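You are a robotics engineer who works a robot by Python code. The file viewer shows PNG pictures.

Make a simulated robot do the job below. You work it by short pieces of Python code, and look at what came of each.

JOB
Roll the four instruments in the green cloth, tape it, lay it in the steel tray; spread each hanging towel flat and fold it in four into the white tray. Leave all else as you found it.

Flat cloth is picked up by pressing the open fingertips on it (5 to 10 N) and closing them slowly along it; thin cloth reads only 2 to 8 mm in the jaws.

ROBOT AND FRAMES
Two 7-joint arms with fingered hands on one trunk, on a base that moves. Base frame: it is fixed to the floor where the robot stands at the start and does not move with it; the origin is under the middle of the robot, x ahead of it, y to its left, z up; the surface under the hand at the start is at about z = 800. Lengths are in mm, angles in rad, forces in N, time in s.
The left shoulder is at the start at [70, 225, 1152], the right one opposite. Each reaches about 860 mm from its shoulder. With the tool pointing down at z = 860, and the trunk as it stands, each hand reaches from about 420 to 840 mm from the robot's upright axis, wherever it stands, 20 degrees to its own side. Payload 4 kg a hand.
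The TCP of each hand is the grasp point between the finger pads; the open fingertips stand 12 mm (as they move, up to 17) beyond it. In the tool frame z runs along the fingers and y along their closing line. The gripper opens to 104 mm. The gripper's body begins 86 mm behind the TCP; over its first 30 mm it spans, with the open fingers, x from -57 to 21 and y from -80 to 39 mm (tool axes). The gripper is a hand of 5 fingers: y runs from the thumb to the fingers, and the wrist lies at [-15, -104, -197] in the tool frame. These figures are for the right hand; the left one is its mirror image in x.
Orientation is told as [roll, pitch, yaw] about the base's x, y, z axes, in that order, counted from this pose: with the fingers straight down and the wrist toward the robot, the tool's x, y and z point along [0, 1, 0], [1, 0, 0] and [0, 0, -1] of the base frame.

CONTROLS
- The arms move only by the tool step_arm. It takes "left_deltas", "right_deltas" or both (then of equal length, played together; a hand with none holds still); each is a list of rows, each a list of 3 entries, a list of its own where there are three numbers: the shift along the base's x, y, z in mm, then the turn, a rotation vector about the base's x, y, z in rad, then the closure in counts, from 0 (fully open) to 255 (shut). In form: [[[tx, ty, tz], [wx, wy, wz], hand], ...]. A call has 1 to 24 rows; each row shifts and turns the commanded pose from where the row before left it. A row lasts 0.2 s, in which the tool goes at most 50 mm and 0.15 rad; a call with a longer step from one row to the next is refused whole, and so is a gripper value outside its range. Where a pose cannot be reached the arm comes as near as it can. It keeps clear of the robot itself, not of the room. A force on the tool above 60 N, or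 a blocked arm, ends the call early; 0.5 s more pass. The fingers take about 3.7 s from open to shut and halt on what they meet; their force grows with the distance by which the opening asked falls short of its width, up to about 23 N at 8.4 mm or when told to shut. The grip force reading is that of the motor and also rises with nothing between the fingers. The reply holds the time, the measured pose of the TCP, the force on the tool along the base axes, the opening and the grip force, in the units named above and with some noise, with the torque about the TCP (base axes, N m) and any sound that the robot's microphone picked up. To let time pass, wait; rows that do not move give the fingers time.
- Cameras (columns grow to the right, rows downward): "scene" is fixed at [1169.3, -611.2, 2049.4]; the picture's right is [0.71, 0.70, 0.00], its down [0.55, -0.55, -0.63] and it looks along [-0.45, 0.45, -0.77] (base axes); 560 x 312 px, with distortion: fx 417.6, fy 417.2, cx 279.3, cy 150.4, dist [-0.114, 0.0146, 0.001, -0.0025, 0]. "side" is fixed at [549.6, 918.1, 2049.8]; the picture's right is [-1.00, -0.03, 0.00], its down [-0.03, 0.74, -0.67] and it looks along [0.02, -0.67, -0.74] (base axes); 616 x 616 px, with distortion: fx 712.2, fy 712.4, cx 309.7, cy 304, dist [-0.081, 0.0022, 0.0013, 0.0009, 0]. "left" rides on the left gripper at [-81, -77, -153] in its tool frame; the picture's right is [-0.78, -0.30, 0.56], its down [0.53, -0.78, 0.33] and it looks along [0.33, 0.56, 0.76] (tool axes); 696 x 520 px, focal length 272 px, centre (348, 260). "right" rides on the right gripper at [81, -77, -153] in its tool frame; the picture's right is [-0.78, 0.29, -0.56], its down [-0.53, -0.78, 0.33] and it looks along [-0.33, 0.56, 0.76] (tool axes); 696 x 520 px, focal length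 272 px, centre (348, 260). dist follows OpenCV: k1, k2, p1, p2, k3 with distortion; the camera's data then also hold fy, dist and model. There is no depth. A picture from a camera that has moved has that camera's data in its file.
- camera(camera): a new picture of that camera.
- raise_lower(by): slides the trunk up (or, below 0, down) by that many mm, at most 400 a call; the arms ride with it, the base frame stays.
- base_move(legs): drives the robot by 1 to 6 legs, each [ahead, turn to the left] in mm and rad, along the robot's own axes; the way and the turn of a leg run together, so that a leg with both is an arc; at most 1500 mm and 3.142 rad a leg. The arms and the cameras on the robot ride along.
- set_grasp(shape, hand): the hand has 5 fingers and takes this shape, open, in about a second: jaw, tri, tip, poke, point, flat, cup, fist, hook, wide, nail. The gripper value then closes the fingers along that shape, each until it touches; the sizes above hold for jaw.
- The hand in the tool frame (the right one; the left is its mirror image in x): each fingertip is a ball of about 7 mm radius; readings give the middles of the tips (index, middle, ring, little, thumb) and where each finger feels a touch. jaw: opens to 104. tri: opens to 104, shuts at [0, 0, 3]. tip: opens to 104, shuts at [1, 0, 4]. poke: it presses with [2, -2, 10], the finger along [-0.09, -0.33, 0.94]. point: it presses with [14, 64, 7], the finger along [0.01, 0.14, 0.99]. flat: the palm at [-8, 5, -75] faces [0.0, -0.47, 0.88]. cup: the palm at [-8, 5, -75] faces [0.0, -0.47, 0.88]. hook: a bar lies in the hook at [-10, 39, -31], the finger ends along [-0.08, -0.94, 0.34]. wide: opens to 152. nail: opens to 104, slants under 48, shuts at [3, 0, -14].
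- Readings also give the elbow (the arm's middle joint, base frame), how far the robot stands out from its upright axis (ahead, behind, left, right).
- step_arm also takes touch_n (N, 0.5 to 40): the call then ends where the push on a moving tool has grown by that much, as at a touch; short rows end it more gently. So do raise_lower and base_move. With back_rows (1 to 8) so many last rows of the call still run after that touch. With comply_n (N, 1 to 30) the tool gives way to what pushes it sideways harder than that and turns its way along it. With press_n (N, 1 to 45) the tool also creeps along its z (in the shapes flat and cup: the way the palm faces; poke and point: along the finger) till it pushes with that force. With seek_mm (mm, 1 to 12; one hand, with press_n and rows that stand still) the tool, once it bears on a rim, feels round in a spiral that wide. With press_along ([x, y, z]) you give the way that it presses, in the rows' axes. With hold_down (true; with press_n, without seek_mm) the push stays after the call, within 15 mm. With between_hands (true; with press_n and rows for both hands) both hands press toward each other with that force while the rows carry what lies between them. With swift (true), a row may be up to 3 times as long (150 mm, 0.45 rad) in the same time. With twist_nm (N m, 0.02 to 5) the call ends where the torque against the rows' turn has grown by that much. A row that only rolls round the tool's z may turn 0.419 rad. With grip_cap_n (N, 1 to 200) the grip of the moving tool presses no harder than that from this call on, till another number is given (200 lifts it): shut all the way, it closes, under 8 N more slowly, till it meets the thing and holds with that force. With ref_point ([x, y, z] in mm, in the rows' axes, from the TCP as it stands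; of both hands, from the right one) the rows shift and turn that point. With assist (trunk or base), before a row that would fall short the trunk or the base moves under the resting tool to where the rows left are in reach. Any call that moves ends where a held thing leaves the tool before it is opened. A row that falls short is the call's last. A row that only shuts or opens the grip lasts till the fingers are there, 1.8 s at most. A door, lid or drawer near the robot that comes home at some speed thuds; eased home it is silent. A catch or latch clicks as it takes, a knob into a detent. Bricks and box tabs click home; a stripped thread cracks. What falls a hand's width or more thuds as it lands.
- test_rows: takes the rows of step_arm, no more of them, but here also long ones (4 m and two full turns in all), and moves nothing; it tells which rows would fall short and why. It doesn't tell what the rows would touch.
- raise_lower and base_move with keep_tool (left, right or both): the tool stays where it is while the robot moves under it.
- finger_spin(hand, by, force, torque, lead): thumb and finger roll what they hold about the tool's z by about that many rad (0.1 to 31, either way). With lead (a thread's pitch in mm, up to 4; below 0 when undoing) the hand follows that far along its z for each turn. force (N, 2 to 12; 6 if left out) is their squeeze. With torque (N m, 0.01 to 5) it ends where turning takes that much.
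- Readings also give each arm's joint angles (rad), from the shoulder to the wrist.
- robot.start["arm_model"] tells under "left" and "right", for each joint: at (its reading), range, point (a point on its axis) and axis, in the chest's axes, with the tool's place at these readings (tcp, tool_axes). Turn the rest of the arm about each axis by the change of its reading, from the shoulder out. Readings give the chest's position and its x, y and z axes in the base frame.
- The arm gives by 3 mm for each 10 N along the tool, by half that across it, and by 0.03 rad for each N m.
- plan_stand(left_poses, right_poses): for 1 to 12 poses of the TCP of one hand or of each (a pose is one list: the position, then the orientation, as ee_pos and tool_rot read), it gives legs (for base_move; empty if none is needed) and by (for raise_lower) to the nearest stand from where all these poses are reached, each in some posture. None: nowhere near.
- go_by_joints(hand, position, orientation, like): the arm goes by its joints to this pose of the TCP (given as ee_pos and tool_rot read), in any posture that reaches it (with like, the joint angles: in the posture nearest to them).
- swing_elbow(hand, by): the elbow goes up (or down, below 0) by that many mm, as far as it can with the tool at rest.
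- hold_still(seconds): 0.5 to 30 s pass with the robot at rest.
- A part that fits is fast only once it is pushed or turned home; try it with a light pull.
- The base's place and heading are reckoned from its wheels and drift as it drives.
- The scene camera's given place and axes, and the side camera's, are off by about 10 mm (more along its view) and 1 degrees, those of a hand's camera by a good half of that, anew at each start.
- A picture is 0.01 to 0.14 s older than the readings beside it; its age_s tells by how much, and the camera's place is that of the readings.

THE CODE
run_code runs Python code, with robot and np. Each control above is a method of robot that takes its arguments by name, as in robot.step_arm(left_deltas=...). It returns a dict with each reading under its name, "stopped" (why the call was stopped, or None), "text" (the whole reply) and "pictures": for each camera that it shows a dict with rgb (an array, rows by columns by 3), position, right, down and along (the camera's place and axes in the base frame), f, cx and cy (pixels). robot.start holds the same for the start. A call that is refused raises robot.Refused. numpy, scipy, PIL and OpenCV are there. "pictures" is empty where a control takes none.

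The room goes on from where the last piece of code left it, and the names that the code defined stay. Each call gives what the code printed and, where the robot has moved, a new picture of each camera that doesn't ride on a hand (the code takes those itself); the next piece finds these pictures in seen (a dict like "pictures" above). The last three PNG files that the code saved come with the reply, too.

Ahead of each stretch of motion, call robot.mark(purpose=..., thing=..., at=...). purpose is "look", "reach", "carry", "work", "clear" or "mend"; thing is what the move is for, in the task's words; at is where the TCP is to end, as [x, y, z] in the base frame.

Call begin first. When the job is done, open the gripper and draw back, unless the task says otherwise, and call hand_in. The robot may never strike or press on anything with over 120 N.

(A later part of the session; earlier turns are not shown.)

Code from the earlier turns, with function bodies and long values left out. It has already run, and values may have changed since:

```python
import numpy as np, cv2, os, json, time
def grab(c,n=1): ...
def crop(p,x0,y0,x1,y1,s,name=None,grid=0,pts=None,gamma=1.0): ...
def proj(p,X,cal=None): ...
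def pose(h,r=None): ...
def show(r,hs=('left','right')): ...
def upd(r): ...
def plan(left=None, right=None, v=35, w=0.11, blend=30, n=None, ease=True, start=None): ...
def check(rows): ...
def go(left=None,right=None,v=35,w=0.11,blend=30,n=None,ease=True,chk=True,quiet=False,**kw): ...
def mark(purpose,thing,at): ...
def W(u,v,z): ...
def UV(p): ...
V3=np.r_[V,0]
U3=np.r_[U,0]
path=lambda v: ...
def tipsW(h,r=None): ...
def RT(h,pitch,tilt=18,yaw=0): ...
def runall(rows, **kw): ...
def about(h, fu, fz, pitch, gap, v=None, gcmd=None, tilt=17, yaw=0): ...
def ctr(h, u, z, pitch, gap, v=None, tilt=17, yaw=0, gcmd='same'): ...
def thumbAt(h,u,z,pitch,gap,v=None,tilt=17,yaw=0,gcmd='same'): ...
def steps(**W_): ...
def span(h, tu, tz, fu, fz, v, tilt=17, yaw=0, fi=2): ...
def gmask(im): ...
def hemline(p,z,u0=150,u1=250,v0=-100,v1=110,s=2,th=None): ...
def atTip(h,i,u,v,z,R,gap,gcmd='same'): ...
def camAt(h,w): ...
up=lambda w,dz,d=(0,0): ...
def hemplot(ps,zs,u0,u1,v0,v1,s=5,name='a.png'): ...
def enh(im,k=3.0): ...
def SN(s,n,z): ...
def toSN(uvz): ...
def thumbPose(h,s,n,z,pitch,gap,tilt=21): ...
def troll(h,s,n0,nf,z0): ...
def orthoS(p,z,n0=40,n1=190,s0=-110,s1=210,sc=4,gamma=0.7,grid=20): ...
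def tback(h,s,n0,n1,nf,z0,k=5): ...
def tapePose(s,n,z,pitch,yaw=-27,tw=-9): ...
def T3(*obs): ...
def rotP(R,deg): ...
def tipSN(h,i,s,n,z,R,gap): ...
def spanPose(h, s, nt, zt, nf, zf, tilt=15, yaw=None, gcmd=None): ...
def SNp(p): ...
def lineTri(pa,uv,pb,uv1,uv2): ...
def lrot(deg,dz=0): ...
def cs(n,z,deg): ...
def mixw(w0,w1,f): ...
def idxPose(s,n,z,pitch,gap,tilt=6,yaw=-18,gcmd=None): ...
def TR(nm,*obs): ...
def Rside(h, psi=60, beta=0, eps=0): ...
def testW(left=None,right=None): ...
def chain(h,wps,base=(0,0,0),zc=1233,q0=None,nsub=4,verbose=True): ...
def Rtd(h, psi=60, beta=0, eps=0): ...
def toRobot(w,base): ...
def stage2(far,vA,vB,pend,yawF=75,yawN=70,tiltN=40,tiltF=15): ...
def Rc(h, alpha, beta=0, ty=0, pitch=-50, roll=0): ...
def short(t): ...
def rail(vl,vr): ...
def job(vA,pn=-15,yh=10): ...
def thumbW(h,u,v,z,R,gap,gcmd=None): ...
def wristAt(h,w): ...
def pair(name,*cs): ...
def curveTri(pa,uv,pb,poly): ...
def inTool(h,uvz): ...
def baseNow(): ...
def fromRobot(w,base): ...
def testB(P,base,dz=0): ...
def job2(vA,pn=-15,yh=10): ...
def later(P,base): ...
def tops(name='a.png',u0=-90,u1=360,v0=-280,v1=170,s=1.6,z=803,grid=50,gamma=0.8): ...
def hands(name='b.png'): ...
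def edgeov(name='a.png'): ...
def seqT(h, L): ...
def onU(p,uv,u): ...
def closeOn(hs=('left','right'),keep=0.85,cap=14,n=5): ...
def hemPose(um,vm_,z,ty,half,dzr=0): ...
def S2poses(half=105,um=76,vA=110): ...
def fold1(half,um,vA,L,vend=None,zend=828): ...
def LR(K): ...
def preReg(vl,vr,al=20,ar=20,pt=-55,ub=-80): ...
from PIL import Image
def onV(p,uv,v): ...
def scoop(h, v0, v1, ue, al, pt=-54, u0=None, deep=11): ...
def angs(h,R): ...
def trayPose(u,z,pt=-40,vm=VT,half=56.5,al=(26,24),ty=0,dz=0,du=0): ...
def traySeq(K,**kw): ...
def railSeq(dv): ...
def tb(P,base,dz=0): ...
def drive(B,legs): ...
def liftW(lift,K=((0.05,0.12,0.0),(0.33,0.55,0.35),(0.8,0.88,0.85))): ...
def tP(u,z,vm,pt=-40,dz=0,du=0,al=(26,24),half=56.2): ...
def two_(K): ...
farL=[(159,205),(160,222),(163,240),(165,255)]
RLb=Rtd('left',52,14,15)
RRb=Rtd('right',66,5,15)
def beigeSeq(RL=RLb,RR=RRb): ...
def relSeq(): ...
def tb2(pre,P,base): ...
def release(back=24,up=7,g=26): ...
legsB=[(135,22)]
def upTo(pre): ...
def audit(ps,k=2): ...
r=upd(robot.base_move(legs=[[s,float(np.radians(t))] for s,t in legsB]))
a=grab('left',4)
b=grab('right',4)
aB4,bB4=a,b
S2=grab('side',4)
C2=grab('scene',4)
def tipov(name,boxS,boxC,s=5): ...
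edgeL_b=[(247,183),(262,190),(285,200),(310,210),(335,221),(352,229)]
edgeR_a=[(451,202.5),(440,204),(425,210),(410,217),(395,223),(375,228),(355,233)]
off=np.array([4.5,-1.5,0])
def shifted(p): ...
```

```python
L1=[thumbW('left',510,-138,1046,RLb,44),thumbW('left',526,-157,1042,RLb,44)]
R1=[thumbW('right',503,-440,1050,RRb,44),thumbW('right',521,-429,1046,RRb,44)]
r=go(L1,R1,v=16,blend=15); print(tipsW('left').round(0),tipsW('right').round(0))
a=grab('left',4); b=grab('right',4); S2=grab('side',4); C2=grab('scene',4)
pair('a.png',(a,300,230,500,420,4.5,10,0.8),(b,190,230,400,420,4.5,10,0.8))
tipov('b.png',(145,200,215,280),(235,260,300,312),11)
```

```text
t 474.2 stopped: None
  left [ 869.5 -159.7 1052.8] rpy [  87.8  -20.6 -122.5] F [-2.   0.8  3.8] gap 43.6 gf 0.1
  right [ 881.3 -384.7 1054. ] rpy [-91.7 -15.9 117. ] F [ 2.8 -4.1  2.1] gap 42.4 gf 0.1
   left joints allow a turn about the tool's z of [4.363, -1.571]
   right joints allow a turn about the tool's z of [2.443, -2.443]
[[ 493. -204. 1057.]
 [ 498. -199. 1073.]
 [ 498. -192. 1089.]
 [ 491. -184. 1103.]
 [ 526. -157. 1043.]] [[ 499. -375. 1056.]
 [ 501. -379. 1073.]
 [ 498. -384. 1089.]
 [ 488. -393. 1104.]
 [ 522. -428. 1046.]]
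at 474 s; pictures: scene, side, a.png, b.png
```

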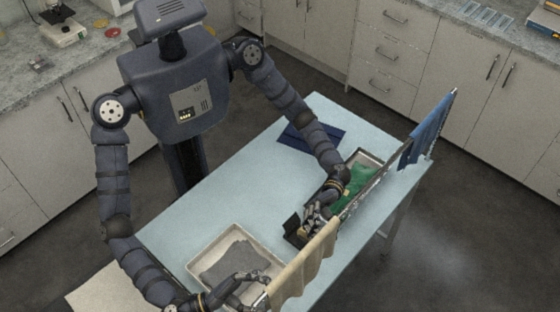

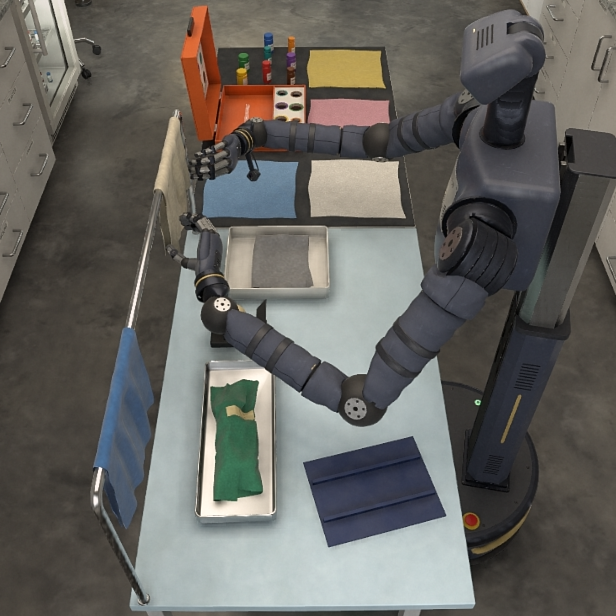

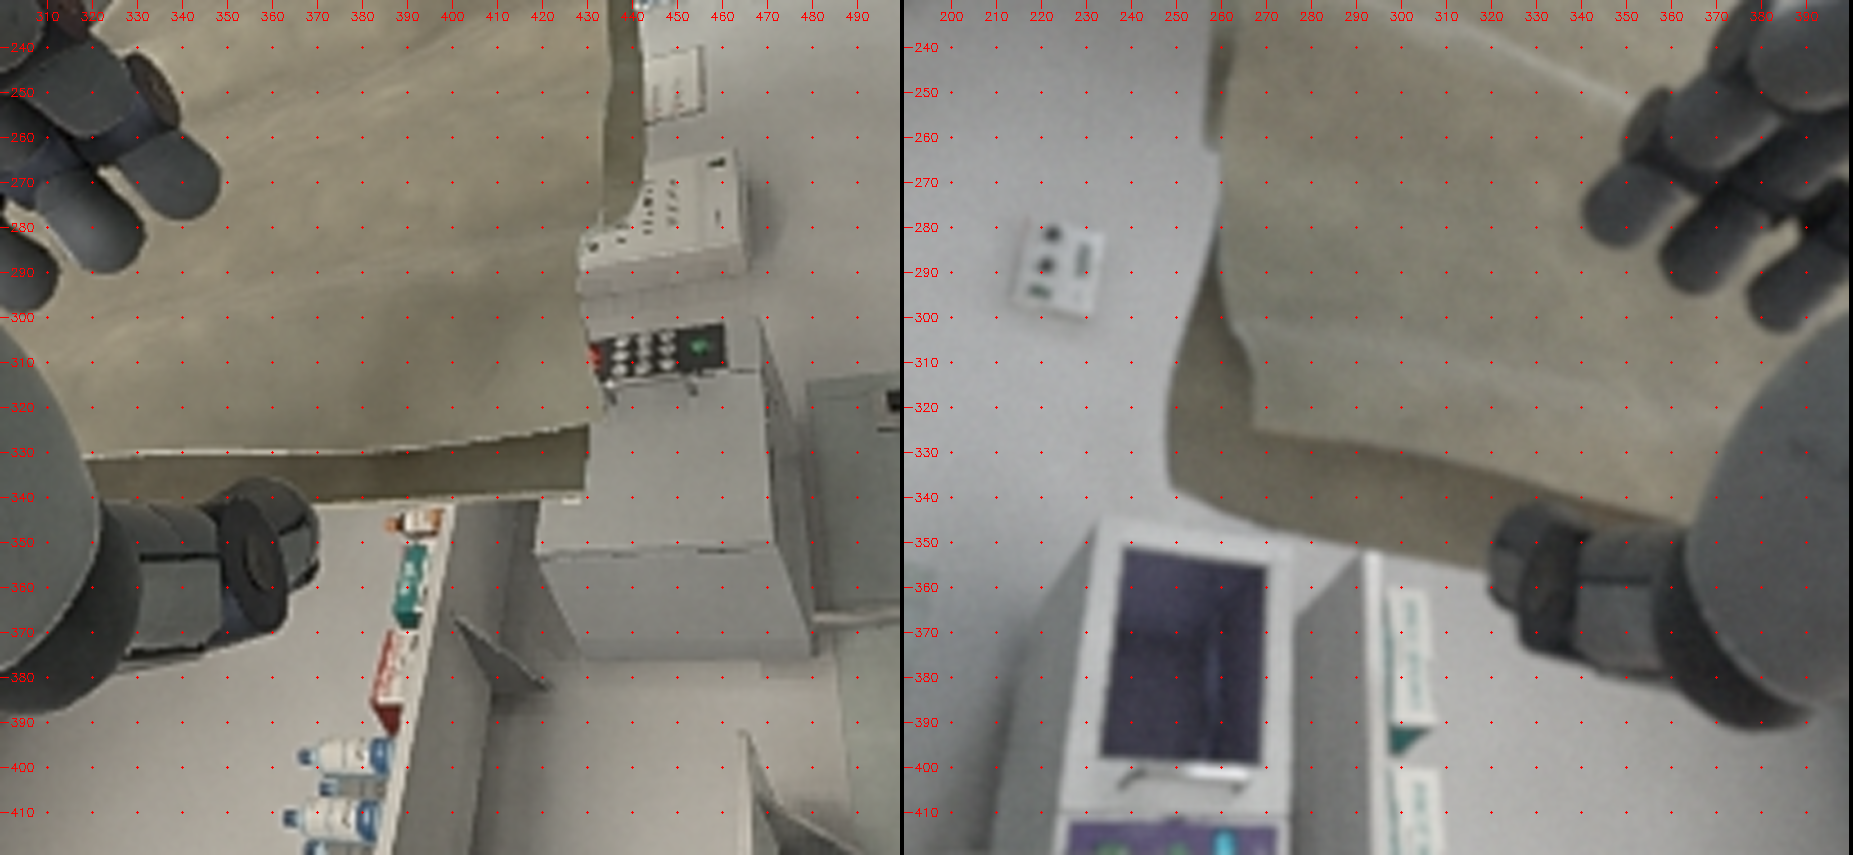

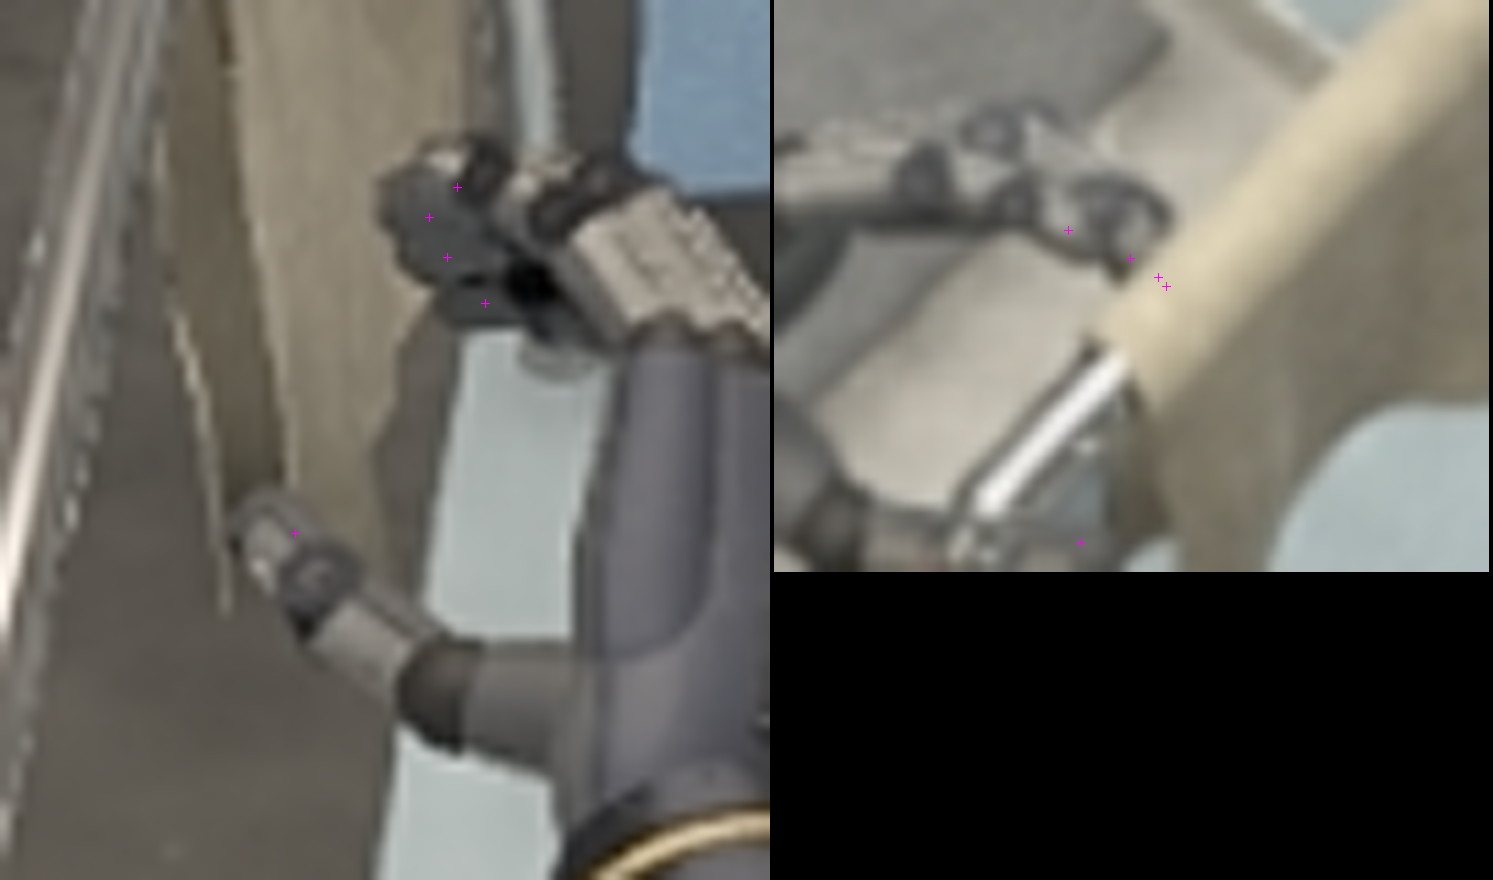

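```python
TR('near L',(aB4,(466,342.5)),(a,(434.5,323)))
TR('far L',(aB4,(460,355)),(a,(429.5,341)))
TR('near R',(bB4,(225,350.5)),(b,(267,325)))
TR('far R',(bB4,(211,361)),(b,(249,338)))
for uv in [(395,329.5),(370,330.5)]: print('near L',[onU(a,uv,u) for u in (519,523,527)])
for uv in [(395,341.5),(370,342)]: print('far L',[onU(a,uv,u) for u in (538,541,544)])
for uv in [(295,329),(320,335)]: print('near R',[onU(b,uv,u) for u in (512,516,520)])
for uv in [(295,351),(318,356)]: print('far R',[onU(b,uv,u) for u in (535,540,545)])
print('thumb ball in own cam',proj(a,W(*tipsW('left')[4])),proj(b,W(*tipsW('right')[4])))
```

```text
near L [ 529.7 -174.5  993.3] [ 0.2 -0.3 -0.2  0.3]
far L [ 548.8 -178.5 1002.4] [-0.1  0.2  0.1 -0.2]
near R [ 516.1 -415.6 1003. ] [-0.2 -0.4  0.1  0.3]
far R [ 533.1 -415.5  998.5] [-0.2 -0.3  0.1  0.3]
near L [array([ 519. , -161.4, 1012.8]), array([ 523. , -165.5, 1015. ]), array([ 527. , -169.6, 1017.3])]
near L [array([ 519. , -162.7, 1029.9]), array([ 523. , -166.8, 1032.8]), array([ 527. , -171. , 1035.7])]
far L [array([ 538. , -170. , 1021.6]), array([ 541. , -172.8, 1023.2]), array([ 544. , -175.6, 1024.9])]
far L [array([ 538. , -171.2, 1040.6]), array([ 541. , -174.1, 1042.7]), array([ 544. , -177. , 1044.8])]
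near R [array([ 512. , -417.2, 1019.2]), array([ 516. , -414.4, 1021.3]), array([ 520. , -411.5, 1023.5])]
near R [array([ 512. , -417.9, 1037. ]), array([ 516. , -415.1, 1039.7]), array([ 520. , -412.3, 1042.4])]
far R [array([ 535. , -418.1, 1030.9]), array([ 540. , -415.1, 1033.5]), array([ 545. , -412.1, 1036.2])]
far R [array([ 535. , -419.1, 1048.8]), array([ 540. , -416.2, 1052. ]), array([ 545. , -413.2, 1055.2])]
thumb ball in own cam [[354.3 346.7]] [[325.3 358.2]]
at 474 s; pictures: none, as the robot has not moved
```

```python
L2=[thumbW('left',*p,RLb,44) for p in [(531,-162,1041),(535,-173,1039),(541,-181,1033),(543,-183,1013)]]
R2=[thumbW('right',*p,RRb,44) for p in [(524,-424,1045),(528,-415,1043),(533,-407,1038),(535,-405,1020)]]
r=go(L2,R2,v=7,blend=5); print(tipsW('left').round(0),tipsW('right').round(0))
a=grab('left',4); b=grab('right',4); S2=grab('side',4); C2=grab('scene',4)
pair('a.png',(a,260,230,460,420,4.5,10,0.8),(b,230,230,440,420,4.5,10,0.8))
tipov('b.png',(145,200,215,280),(235,260,300,312),11); hands('c.png')
```

```text
t 476.4 stopped: None
  left [ 888.4 -184.7 1022.7] rpy [  87.9  -20.1 -122.5] F [-1.9  0.4  1.3] gap 43.6 gf 0.1
  right [ 894.2 -360.6 1027.5] rpy [-91.2 -15.7 116.4] F [ 2.2 -2.   2.5] gap 42.4 gf 0.1
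   left joints allow a turn about the tool's z of [4.363, -1.396]
   right joints allow a turn about the tool's z of [2.269, -2.443]
[[ 511. -230. 1027.]
 [ 515. -225. 1043.]
 [ 516. -218. 1059.]
 [ 508. -210. 1073.]
 [ 543. -182. 1013.]] [[ 513. -351. 1030.]
 [ 515. -356. 1046.]
 [ 512. -361. 1062.]
 [ 502. -369. 1077.]
 [ 536. -405. 1019.]]
at 477 s; pictures: scene, side, a.png, b.png, c.png
```

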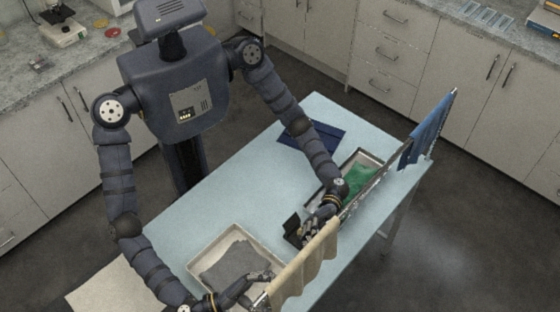

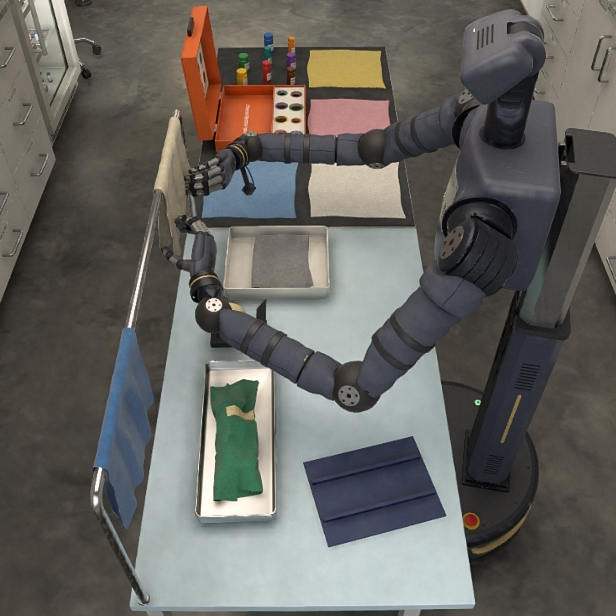

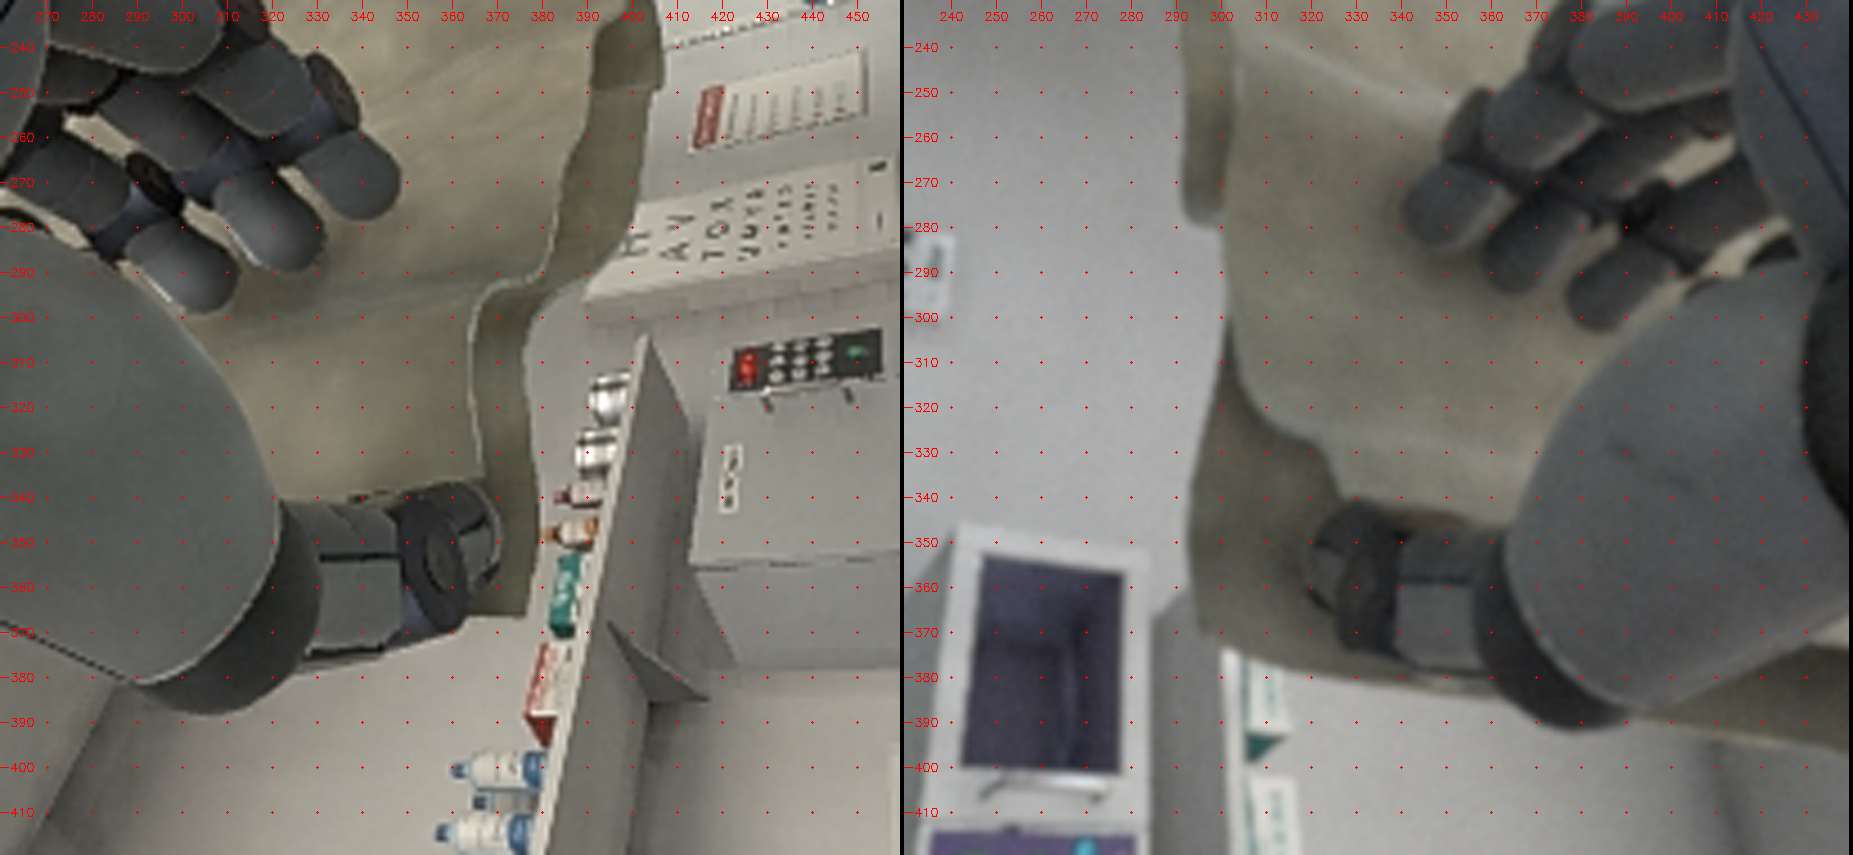

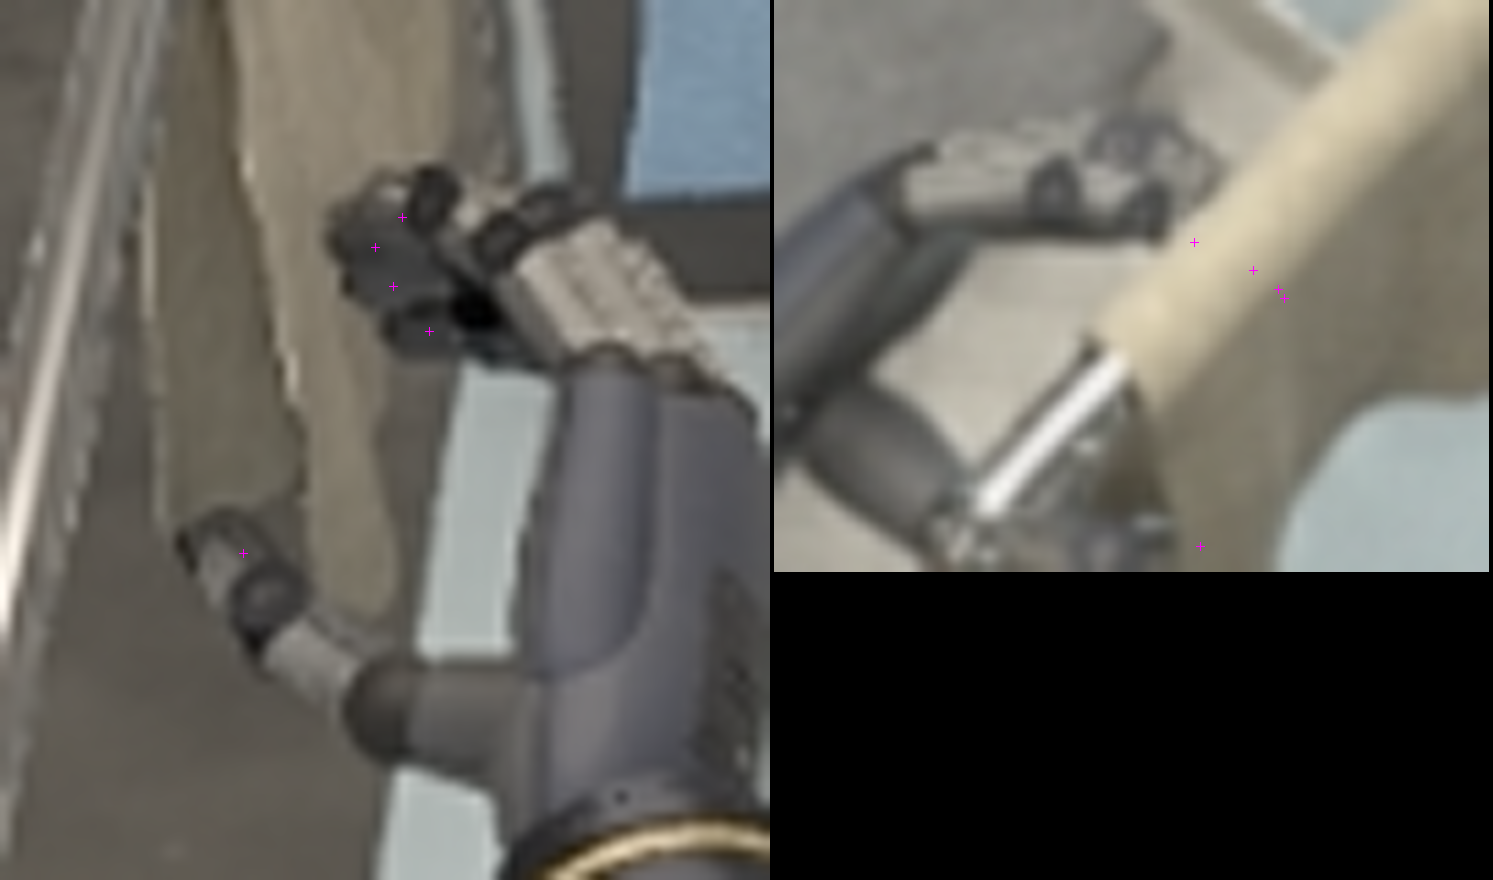

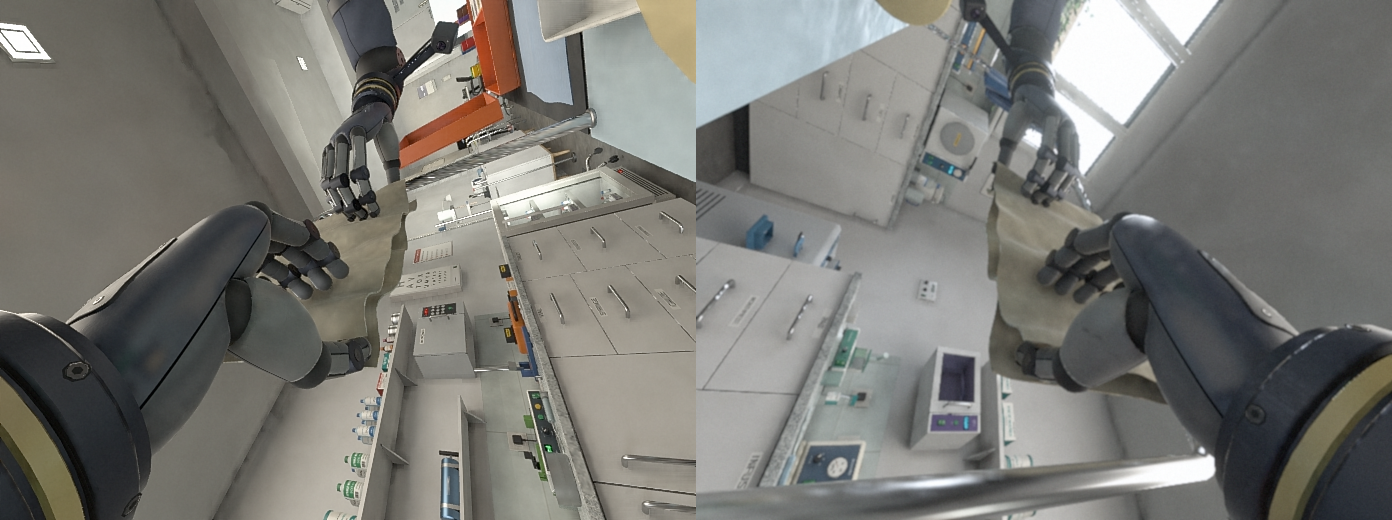

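```python
pair('a.png',(a,330,150,430,240,9,10,0.8),(b,280,130,390,230,9,10,0.8))
q=TR('L corner',(a,(367,335)),(b,(301,163.5))); print(inTool('left',q))
q=TR('L corner',(a,(367,335)),(b,(301,163.5)),(S2,(176,256))); print(inTool('left',q))
q=TR('R corner',(b,(328,341)),(a,(404,180))); print(inTool('right',q))
```

```text
L corner [ 523.3 -172.4  993.8] [-3.7 -1.  -8.1  1.3]
[-19.4 -33.2 -18.9]
L corner [ 524.1 -173.5  994.6] [-3.9 -1.4 -7.7  2.5  0.3  2.9]
[-18.7 -32.5 -17.7]
R corner [ 506.6 -411.2 1001.7] [-1.4  0.2 -3.  -0.8]
[ 18.  -29.1 -26.1]
at 477 s; pictures: a.png
```

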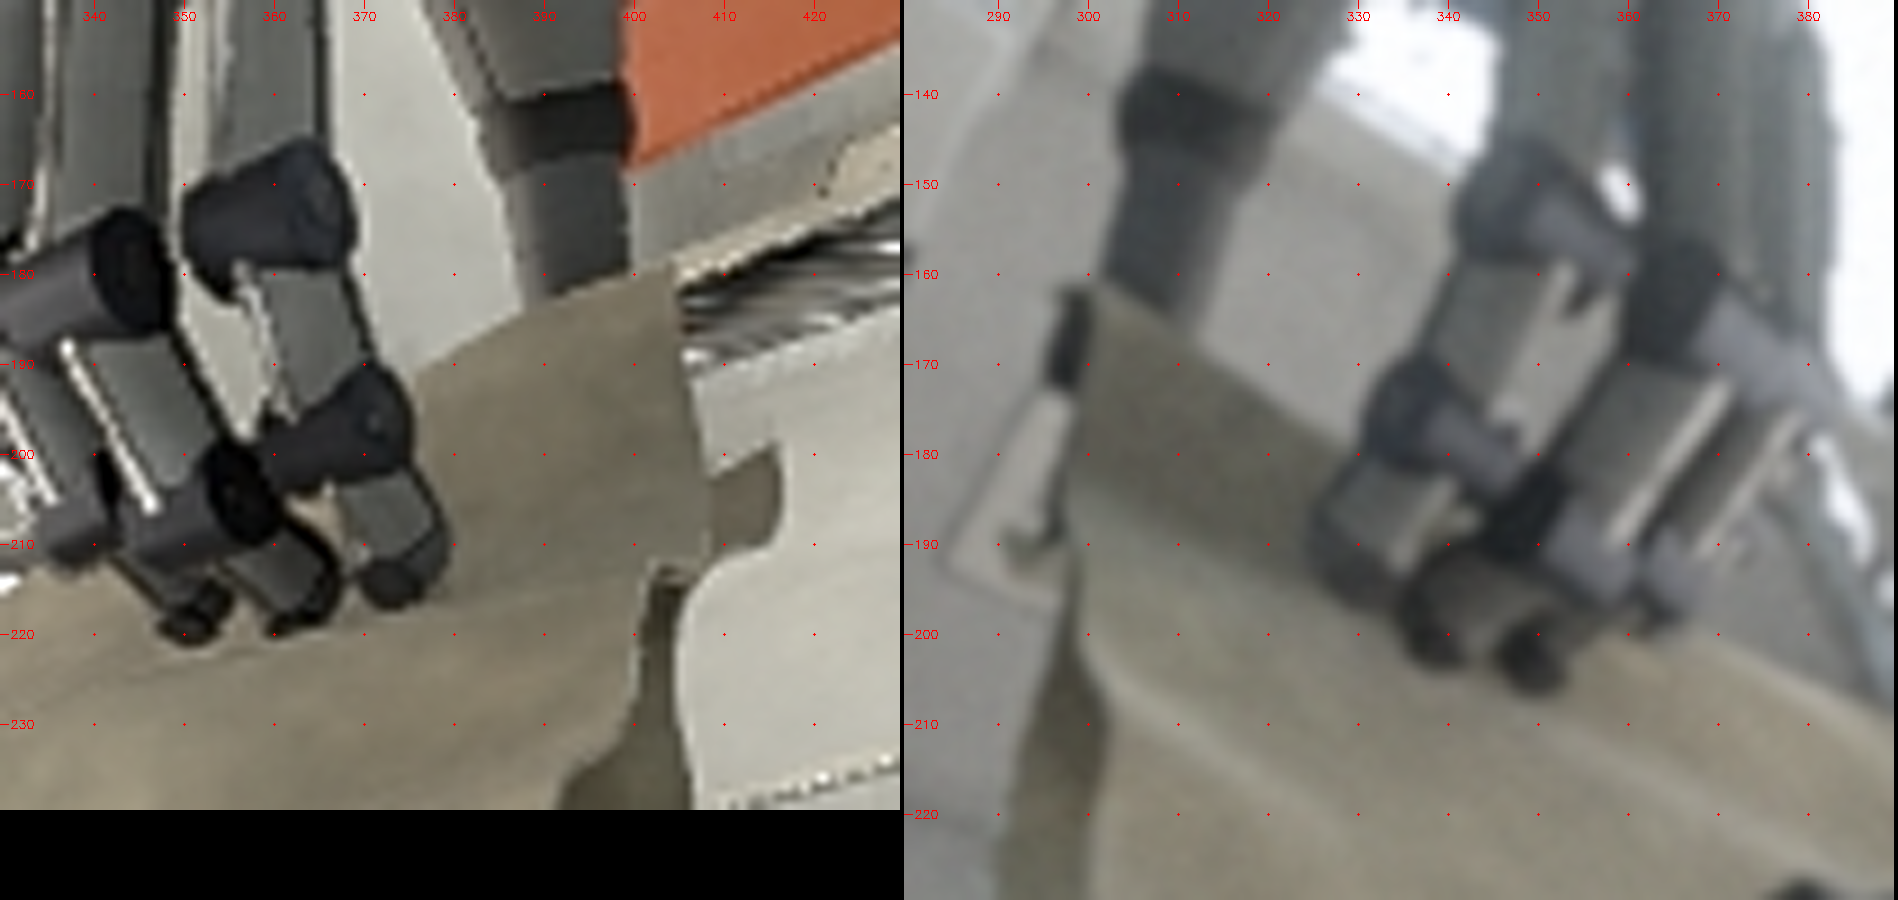

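```python
r=closeOn(keep=0.45,n=6); print(UV(pose('left')[0]),UV(pose('right')[0]))
a=grab('left',4); b=grab('right',4); S2=grab('side',4); C2=grab('scene',4)
pair('a.png',(a,260,140,460,400,4,10,0.8),(b,250,130,440,400,4,10,0.8))
tipov('b.png',(145,140,235,280),(235,200,350,312),7)
```

```text
t 479.3 stopped: None
  left [ 893.3 -176.1 1019.1] rpy [  87.9  -20.1 -122.5] F [-2.1  1.9  2.2] gap 0.0 gf 14.0
  right [ 898.5 -369.  1024.6] rpy [-91.2 -15.7 116.4] F [ 2.6 -2.6  3. ] gap 0.0 gf 14.2
   left_mean force [-2.1, 1.99, 2.21]
   right_mean force [2.6, -2.7, 2.89]
   left joints allow a turn about the tool's z of [4.363, -1.396]
   right joints allow a turn about the tool's z of [2.269, -2.443]
[ 530.3 -195.6 1019.1] [ 525.  -388.5 1024.6]
at 480 s; pictures: scene, side, a.png, b.png
```

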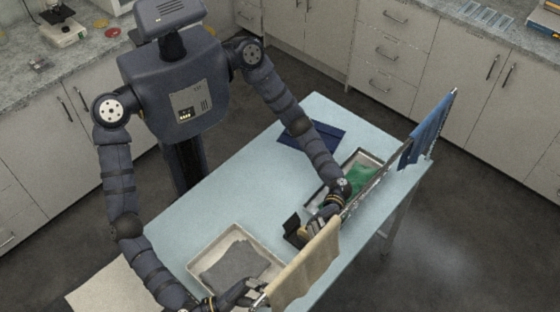

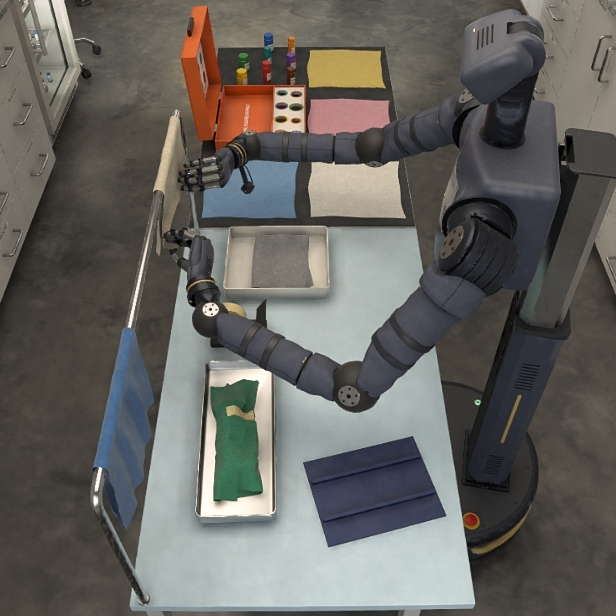

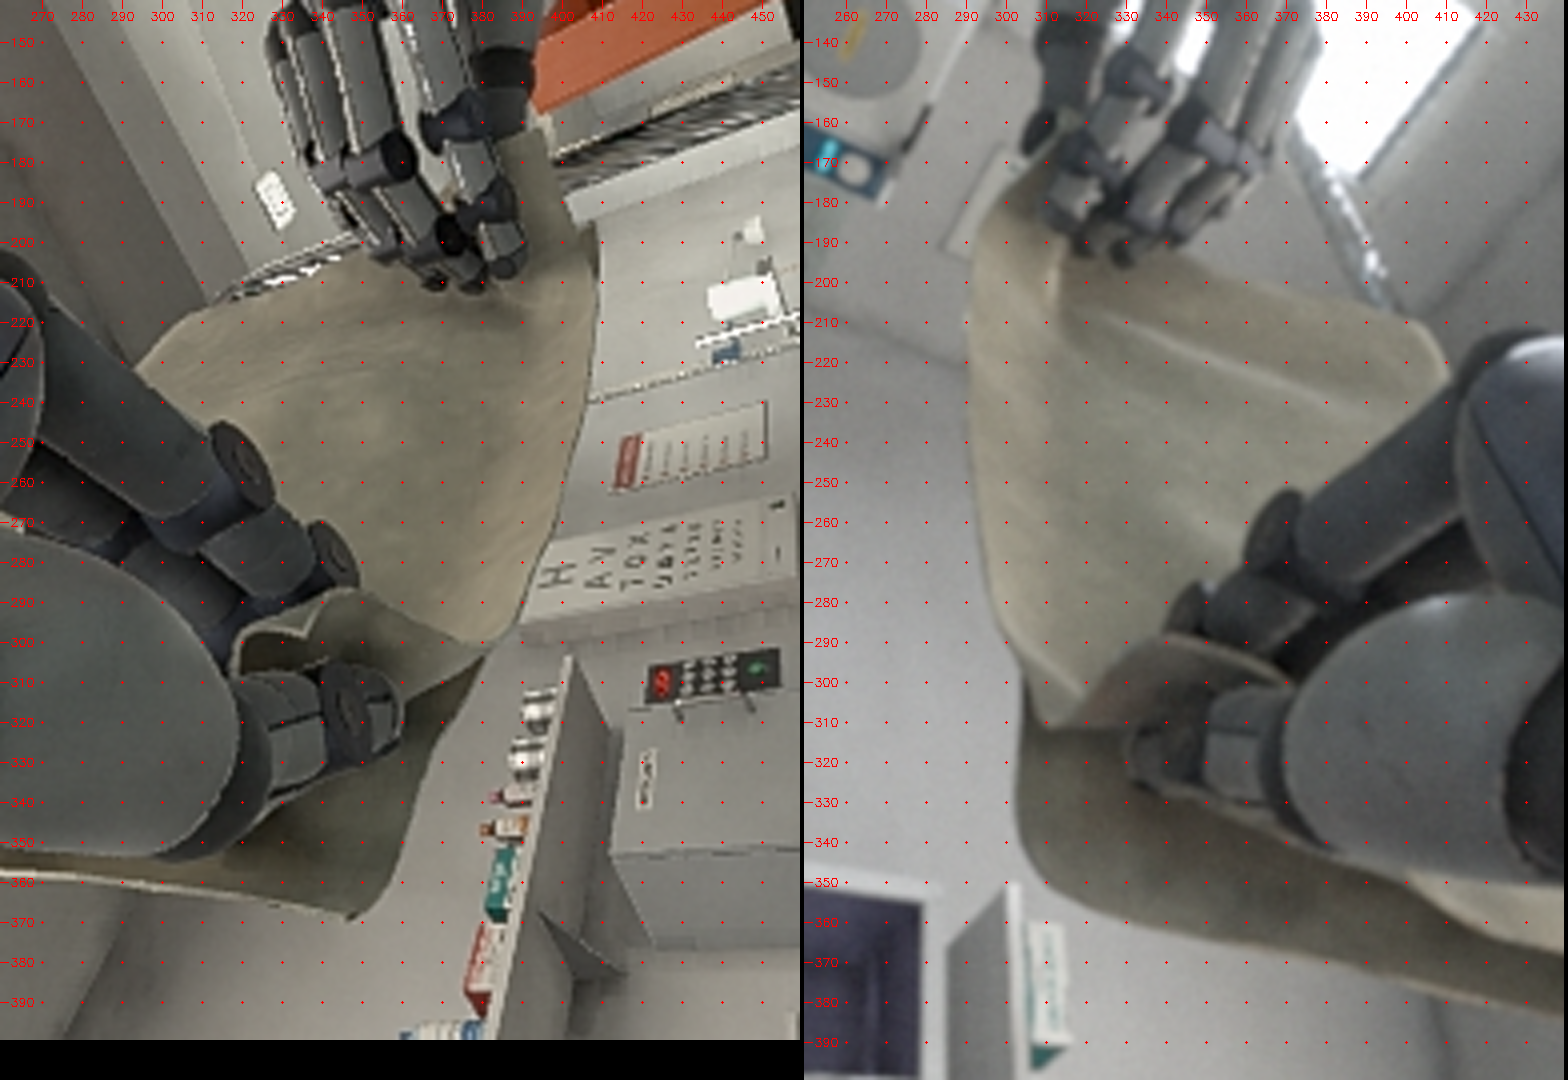

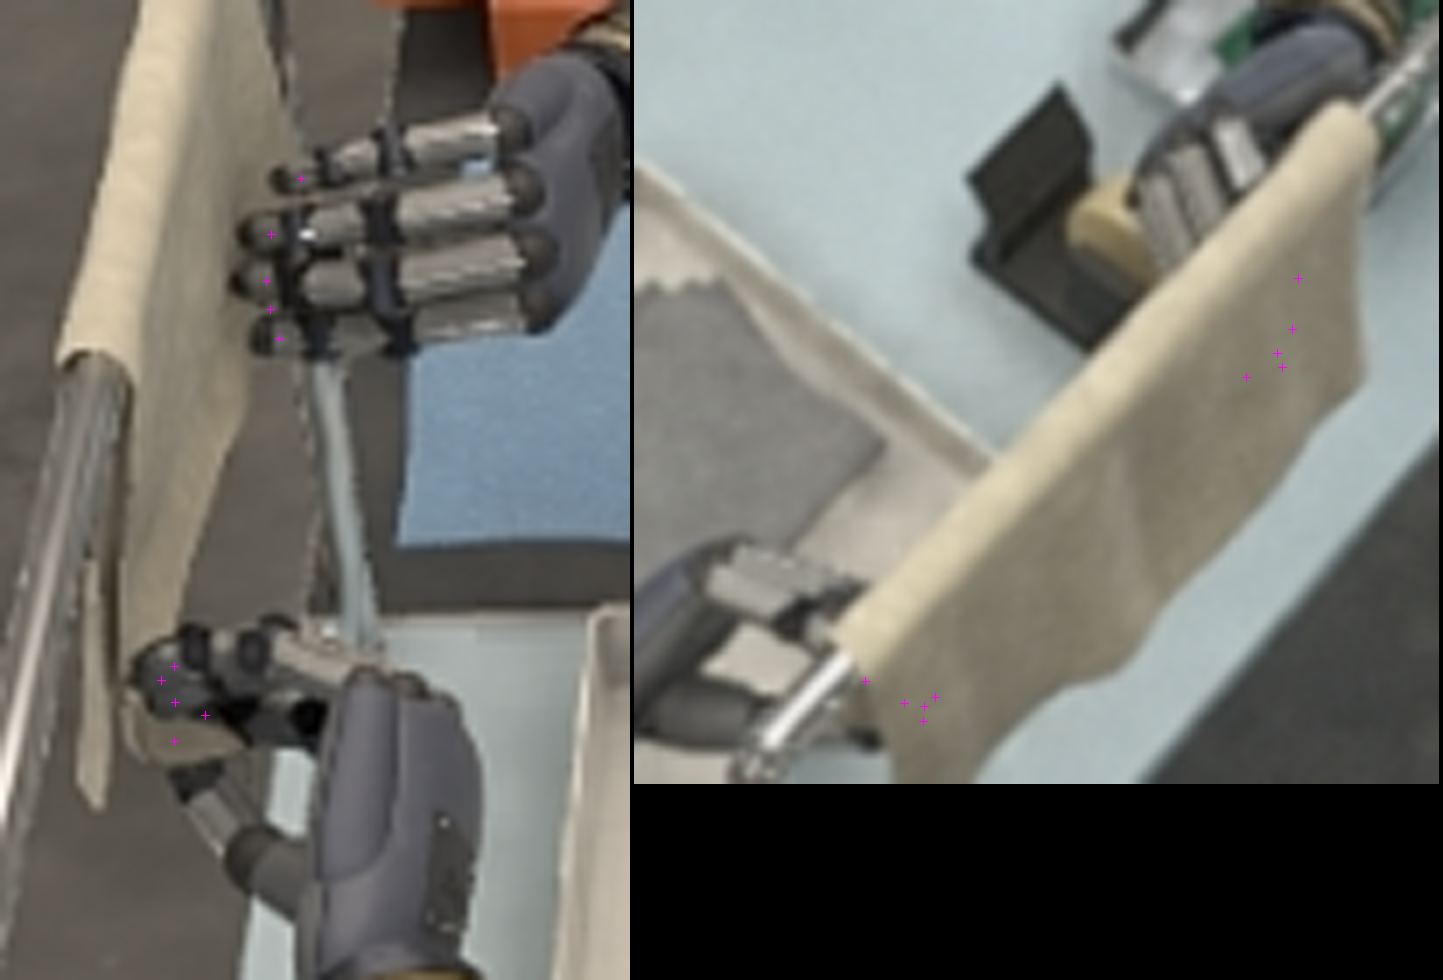

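```python
vl,vr=-195.6,-388.5
SU={'left':[(W(490,vl,1040),Rtd('left',56,18,17)),(W(452,vl,1080),Rtd('left',62,25,20)),(W(420,vl,1172),Rtd('left',62,55,35)),(W(432,vl,1290),Rc('left',45,0,0,-45))],
    'right':[(W(488,vr,1043),Rtd('right',70,9,17)),(W(452,vr,1082),Rtd('right',74,16,20)),(W(420,vr,1172),Rtd('right',74,50,40)),(W(432,vr,1290),Rc('right',45,0,0,-45))]}
B2=baseNow(); legsS=[(-195,0),(-102,25)]; B3=drive(B2,legsS); print(np.array(B3),UV(np.array([B3[0],B3[1],0])))
vm=-30
def mir(u,v,z): return (u,2*vm-v,z)
def flatSeq():
    L=[(W(300,8,1198),Rc('left',48,8)),(W(120,10,1008),Rc('left',53,4)),(W(-42,12,824),Rc('left',55)),thumbW('left',-53,22,771,Rc('left',58,0,0,-54),50),thumbW('left',-43,22,814,Rc('left',58,0,0,-54),22)]
    R=[(W(305,-186,1195),Rc('right',48,8)),(W(125,-186,1008),Rc('right',50,4)),(W(-42,-184,824),Rc('right',50)),thumbW('right',-51,-190,771,Rc('right',20,0,0,-54),50),thumbW('right',-43,-190,814,Rc('right',20,0,0,-54),22)]
    return L,R
def S2mir(half=105,um=76,vH=-175,c0=-85):
    K=[(20,c0,915,8,(-45,5,-52),(-45,5,22)),(65,c0-25,1030,35,(-32,10,-38),(-38,8,42)),(um,vH+25,1140,70,(-20,15,-20),(-32,8,68)),(um,vH,1190,90,(-17,15,-10),(-30,5,80))]
    Lw=[];Rw=[]
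    for u,v,z,ty,rl,rr in K:
        pL,pR=hemPose(u,v,z,ty,half); Lw.append((pL,RT('left',*rl))); Rw.append((pR,RT('right',*rr)))
    return Lw,Rw
def F1mir(vH=-175):
    K=[((-33,vH,1160),(176,vH,1160),(-17,15,-10),(-30,5,80)),((-33,vH+56,1120),(176,vH+56,1120),(-17,15,-8),(-30,5,80)),((-33,vH+220,955),(176,vH+220,955),(-20,15,0),(-25,3,72)),
       ((-33,vH+137,920),(176,vH+137,920),(-30,10,-2),(-32,5,75)),((-33,vH+35,828),(176,vH+35,828),(-46,5,-4),(-38,8,76))]
    return LR(K)
def regMir(vl=-5,vr=-120):
    return [thumbW('left',-79,vl,771,Rc('left',22,0,0,-54),55),thumbW('left',-40,vl,812,Rc('left',22,0,0,-54),22)],[thumbW('right',-77,vr,772,Rc('right',28,0,0,-54),55),thumbW('right',-40,vr,812,Rc('right',28,0,0,-54),22)]
parts=[flatSeq(),S2mir(),F1mir(),regMir()]
P={'left':sum([p[0] for p in parts],[]),'right':sum([p[1] for p in parts],[])}
print(len(P['left'])+4)
for B in [B3,(-82,-140,18),(-82,-118,10),(-95,-118,16)]:
    print(np.array(B),tb2(SU,P,B))
for f in np.linspace(0,1,5):
    B=drive(B2,[legsS[0],(legsS[1][0]*f,legsS[1][1]*f)]); print([UV(fromRobot(toRobot(SU[h][-1],B2),B)[0]).round(0) for h in SU])
```

```text
[ -82.  -120.5   16. ] [-440.6  -87.4    0. ]
20
[ -82.  -120.5   16. ] OK
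[ -82 -140   18] OK
[ -82 -118   10] OK
[ -95 -118   16] OK
[array([ 241., -155., 1290.]), array([ 241., -348., 1290.])]
[array([ 220.,  -87., 1290.]), array([ 241., -278., 1290.])]
[array([ 192.,  -22., 1290.]), array([ 233., -211., 1290.])]
[array([ 156.,   40., 1290.]), array([ 218., -143., 1290.])]
[array([ 115.,   96., 1290.]), array([ 196.,  -78., 1290.])]
at 480 s; pictures: scene, side
```

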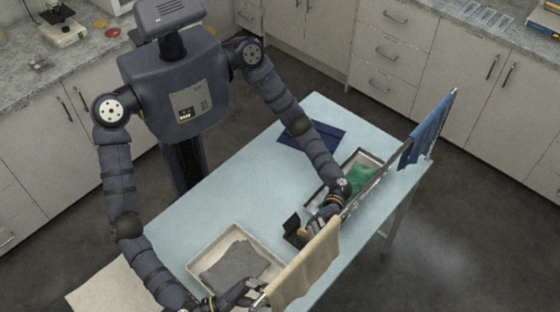

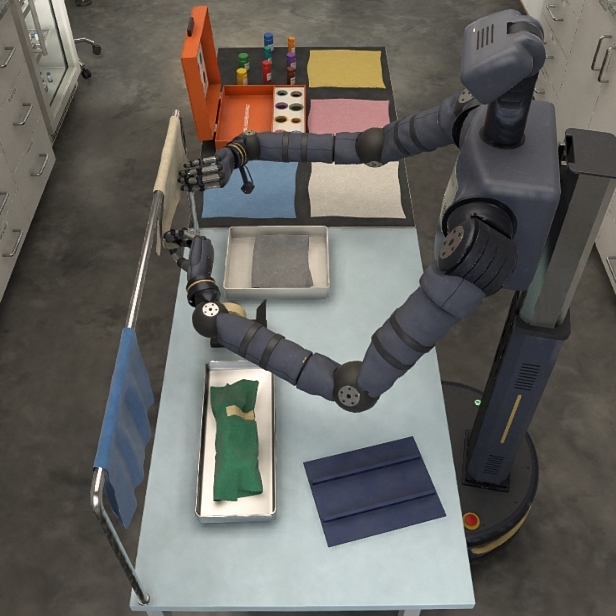

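```python
rows,ps=plan(SU['left'],SU['right'],v=24,w=0.11,blend=30); t=short(check(rows)); print(len(rows['left']),t); audit(ps,3)
if t=='OK':
    mark('carry','beige towel',SU['right'][-1][0])
    r=runall(rows); show(r); print(r['left_joint angles'],r['right_joint angles'])
    a=grab('left',1); b=grab('right',1); hands('b.png')
```

```text
17 OK
0 L [ 530. -196. 1019.] cam [431. -67. 922.] R [ 525. -389. 1025.] cam [ 406. -495.  923.] camsep 429
3 L [ 480. -196. 1051.] cam [356. -80. 966.] R [ 479. -389. 1054.] cam [ 340. -480.  964.] camsep 401
6 L [ 446. -196. 1098.] cam [ 294.  -99. 1039.] R [ 446. -388. 1100.] cam [ 282. -460. 1037.] camsep 361
9 L [ 431. -196. 1141.] cam [ 261. -117. 1113.] R [ 431. -388. 1142.] cam [ 249. -438. 1118.] camsep 322
12 L [ 422. -196. 1192.] cam [ 245. -130. 1199.] R [ 422. -388. 1192.] cam [ 238. -428. 1209.] camsep 298
15 L [ 429. -196. 1262.] cam [ 254. -137. 1302.] R [ 429. -388. 1262.] cam [ 252. -440. 1306.] camsep 303
t 483.9 stopped: None
  left [ 795.6 -181.8 1290.1] rpy [  0.1 -45.4 -42.3] F [-1.1  1.7  1.4] gap 0.0 gf 14.0
  right [ 805.3 -374.7 1290.5] rpy [ -0.2 -45.2  48.5] F [-0.1 -2.2  1.4] gap 0.0 gf 14.3
   left joints allow a turn about the tool's z of [3.491, -1.222]
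   right joints allow a turn about the tool's z of [0.175, -5.76]
[0.972, 0.208, -0.281, 2.059, 0.607, -1.393, 0.209] [1.665, 0.962, -1.333, 1.599, -0.824, 0.565, 2.489]
at 485 s; pictures: scene, side, b.png
```

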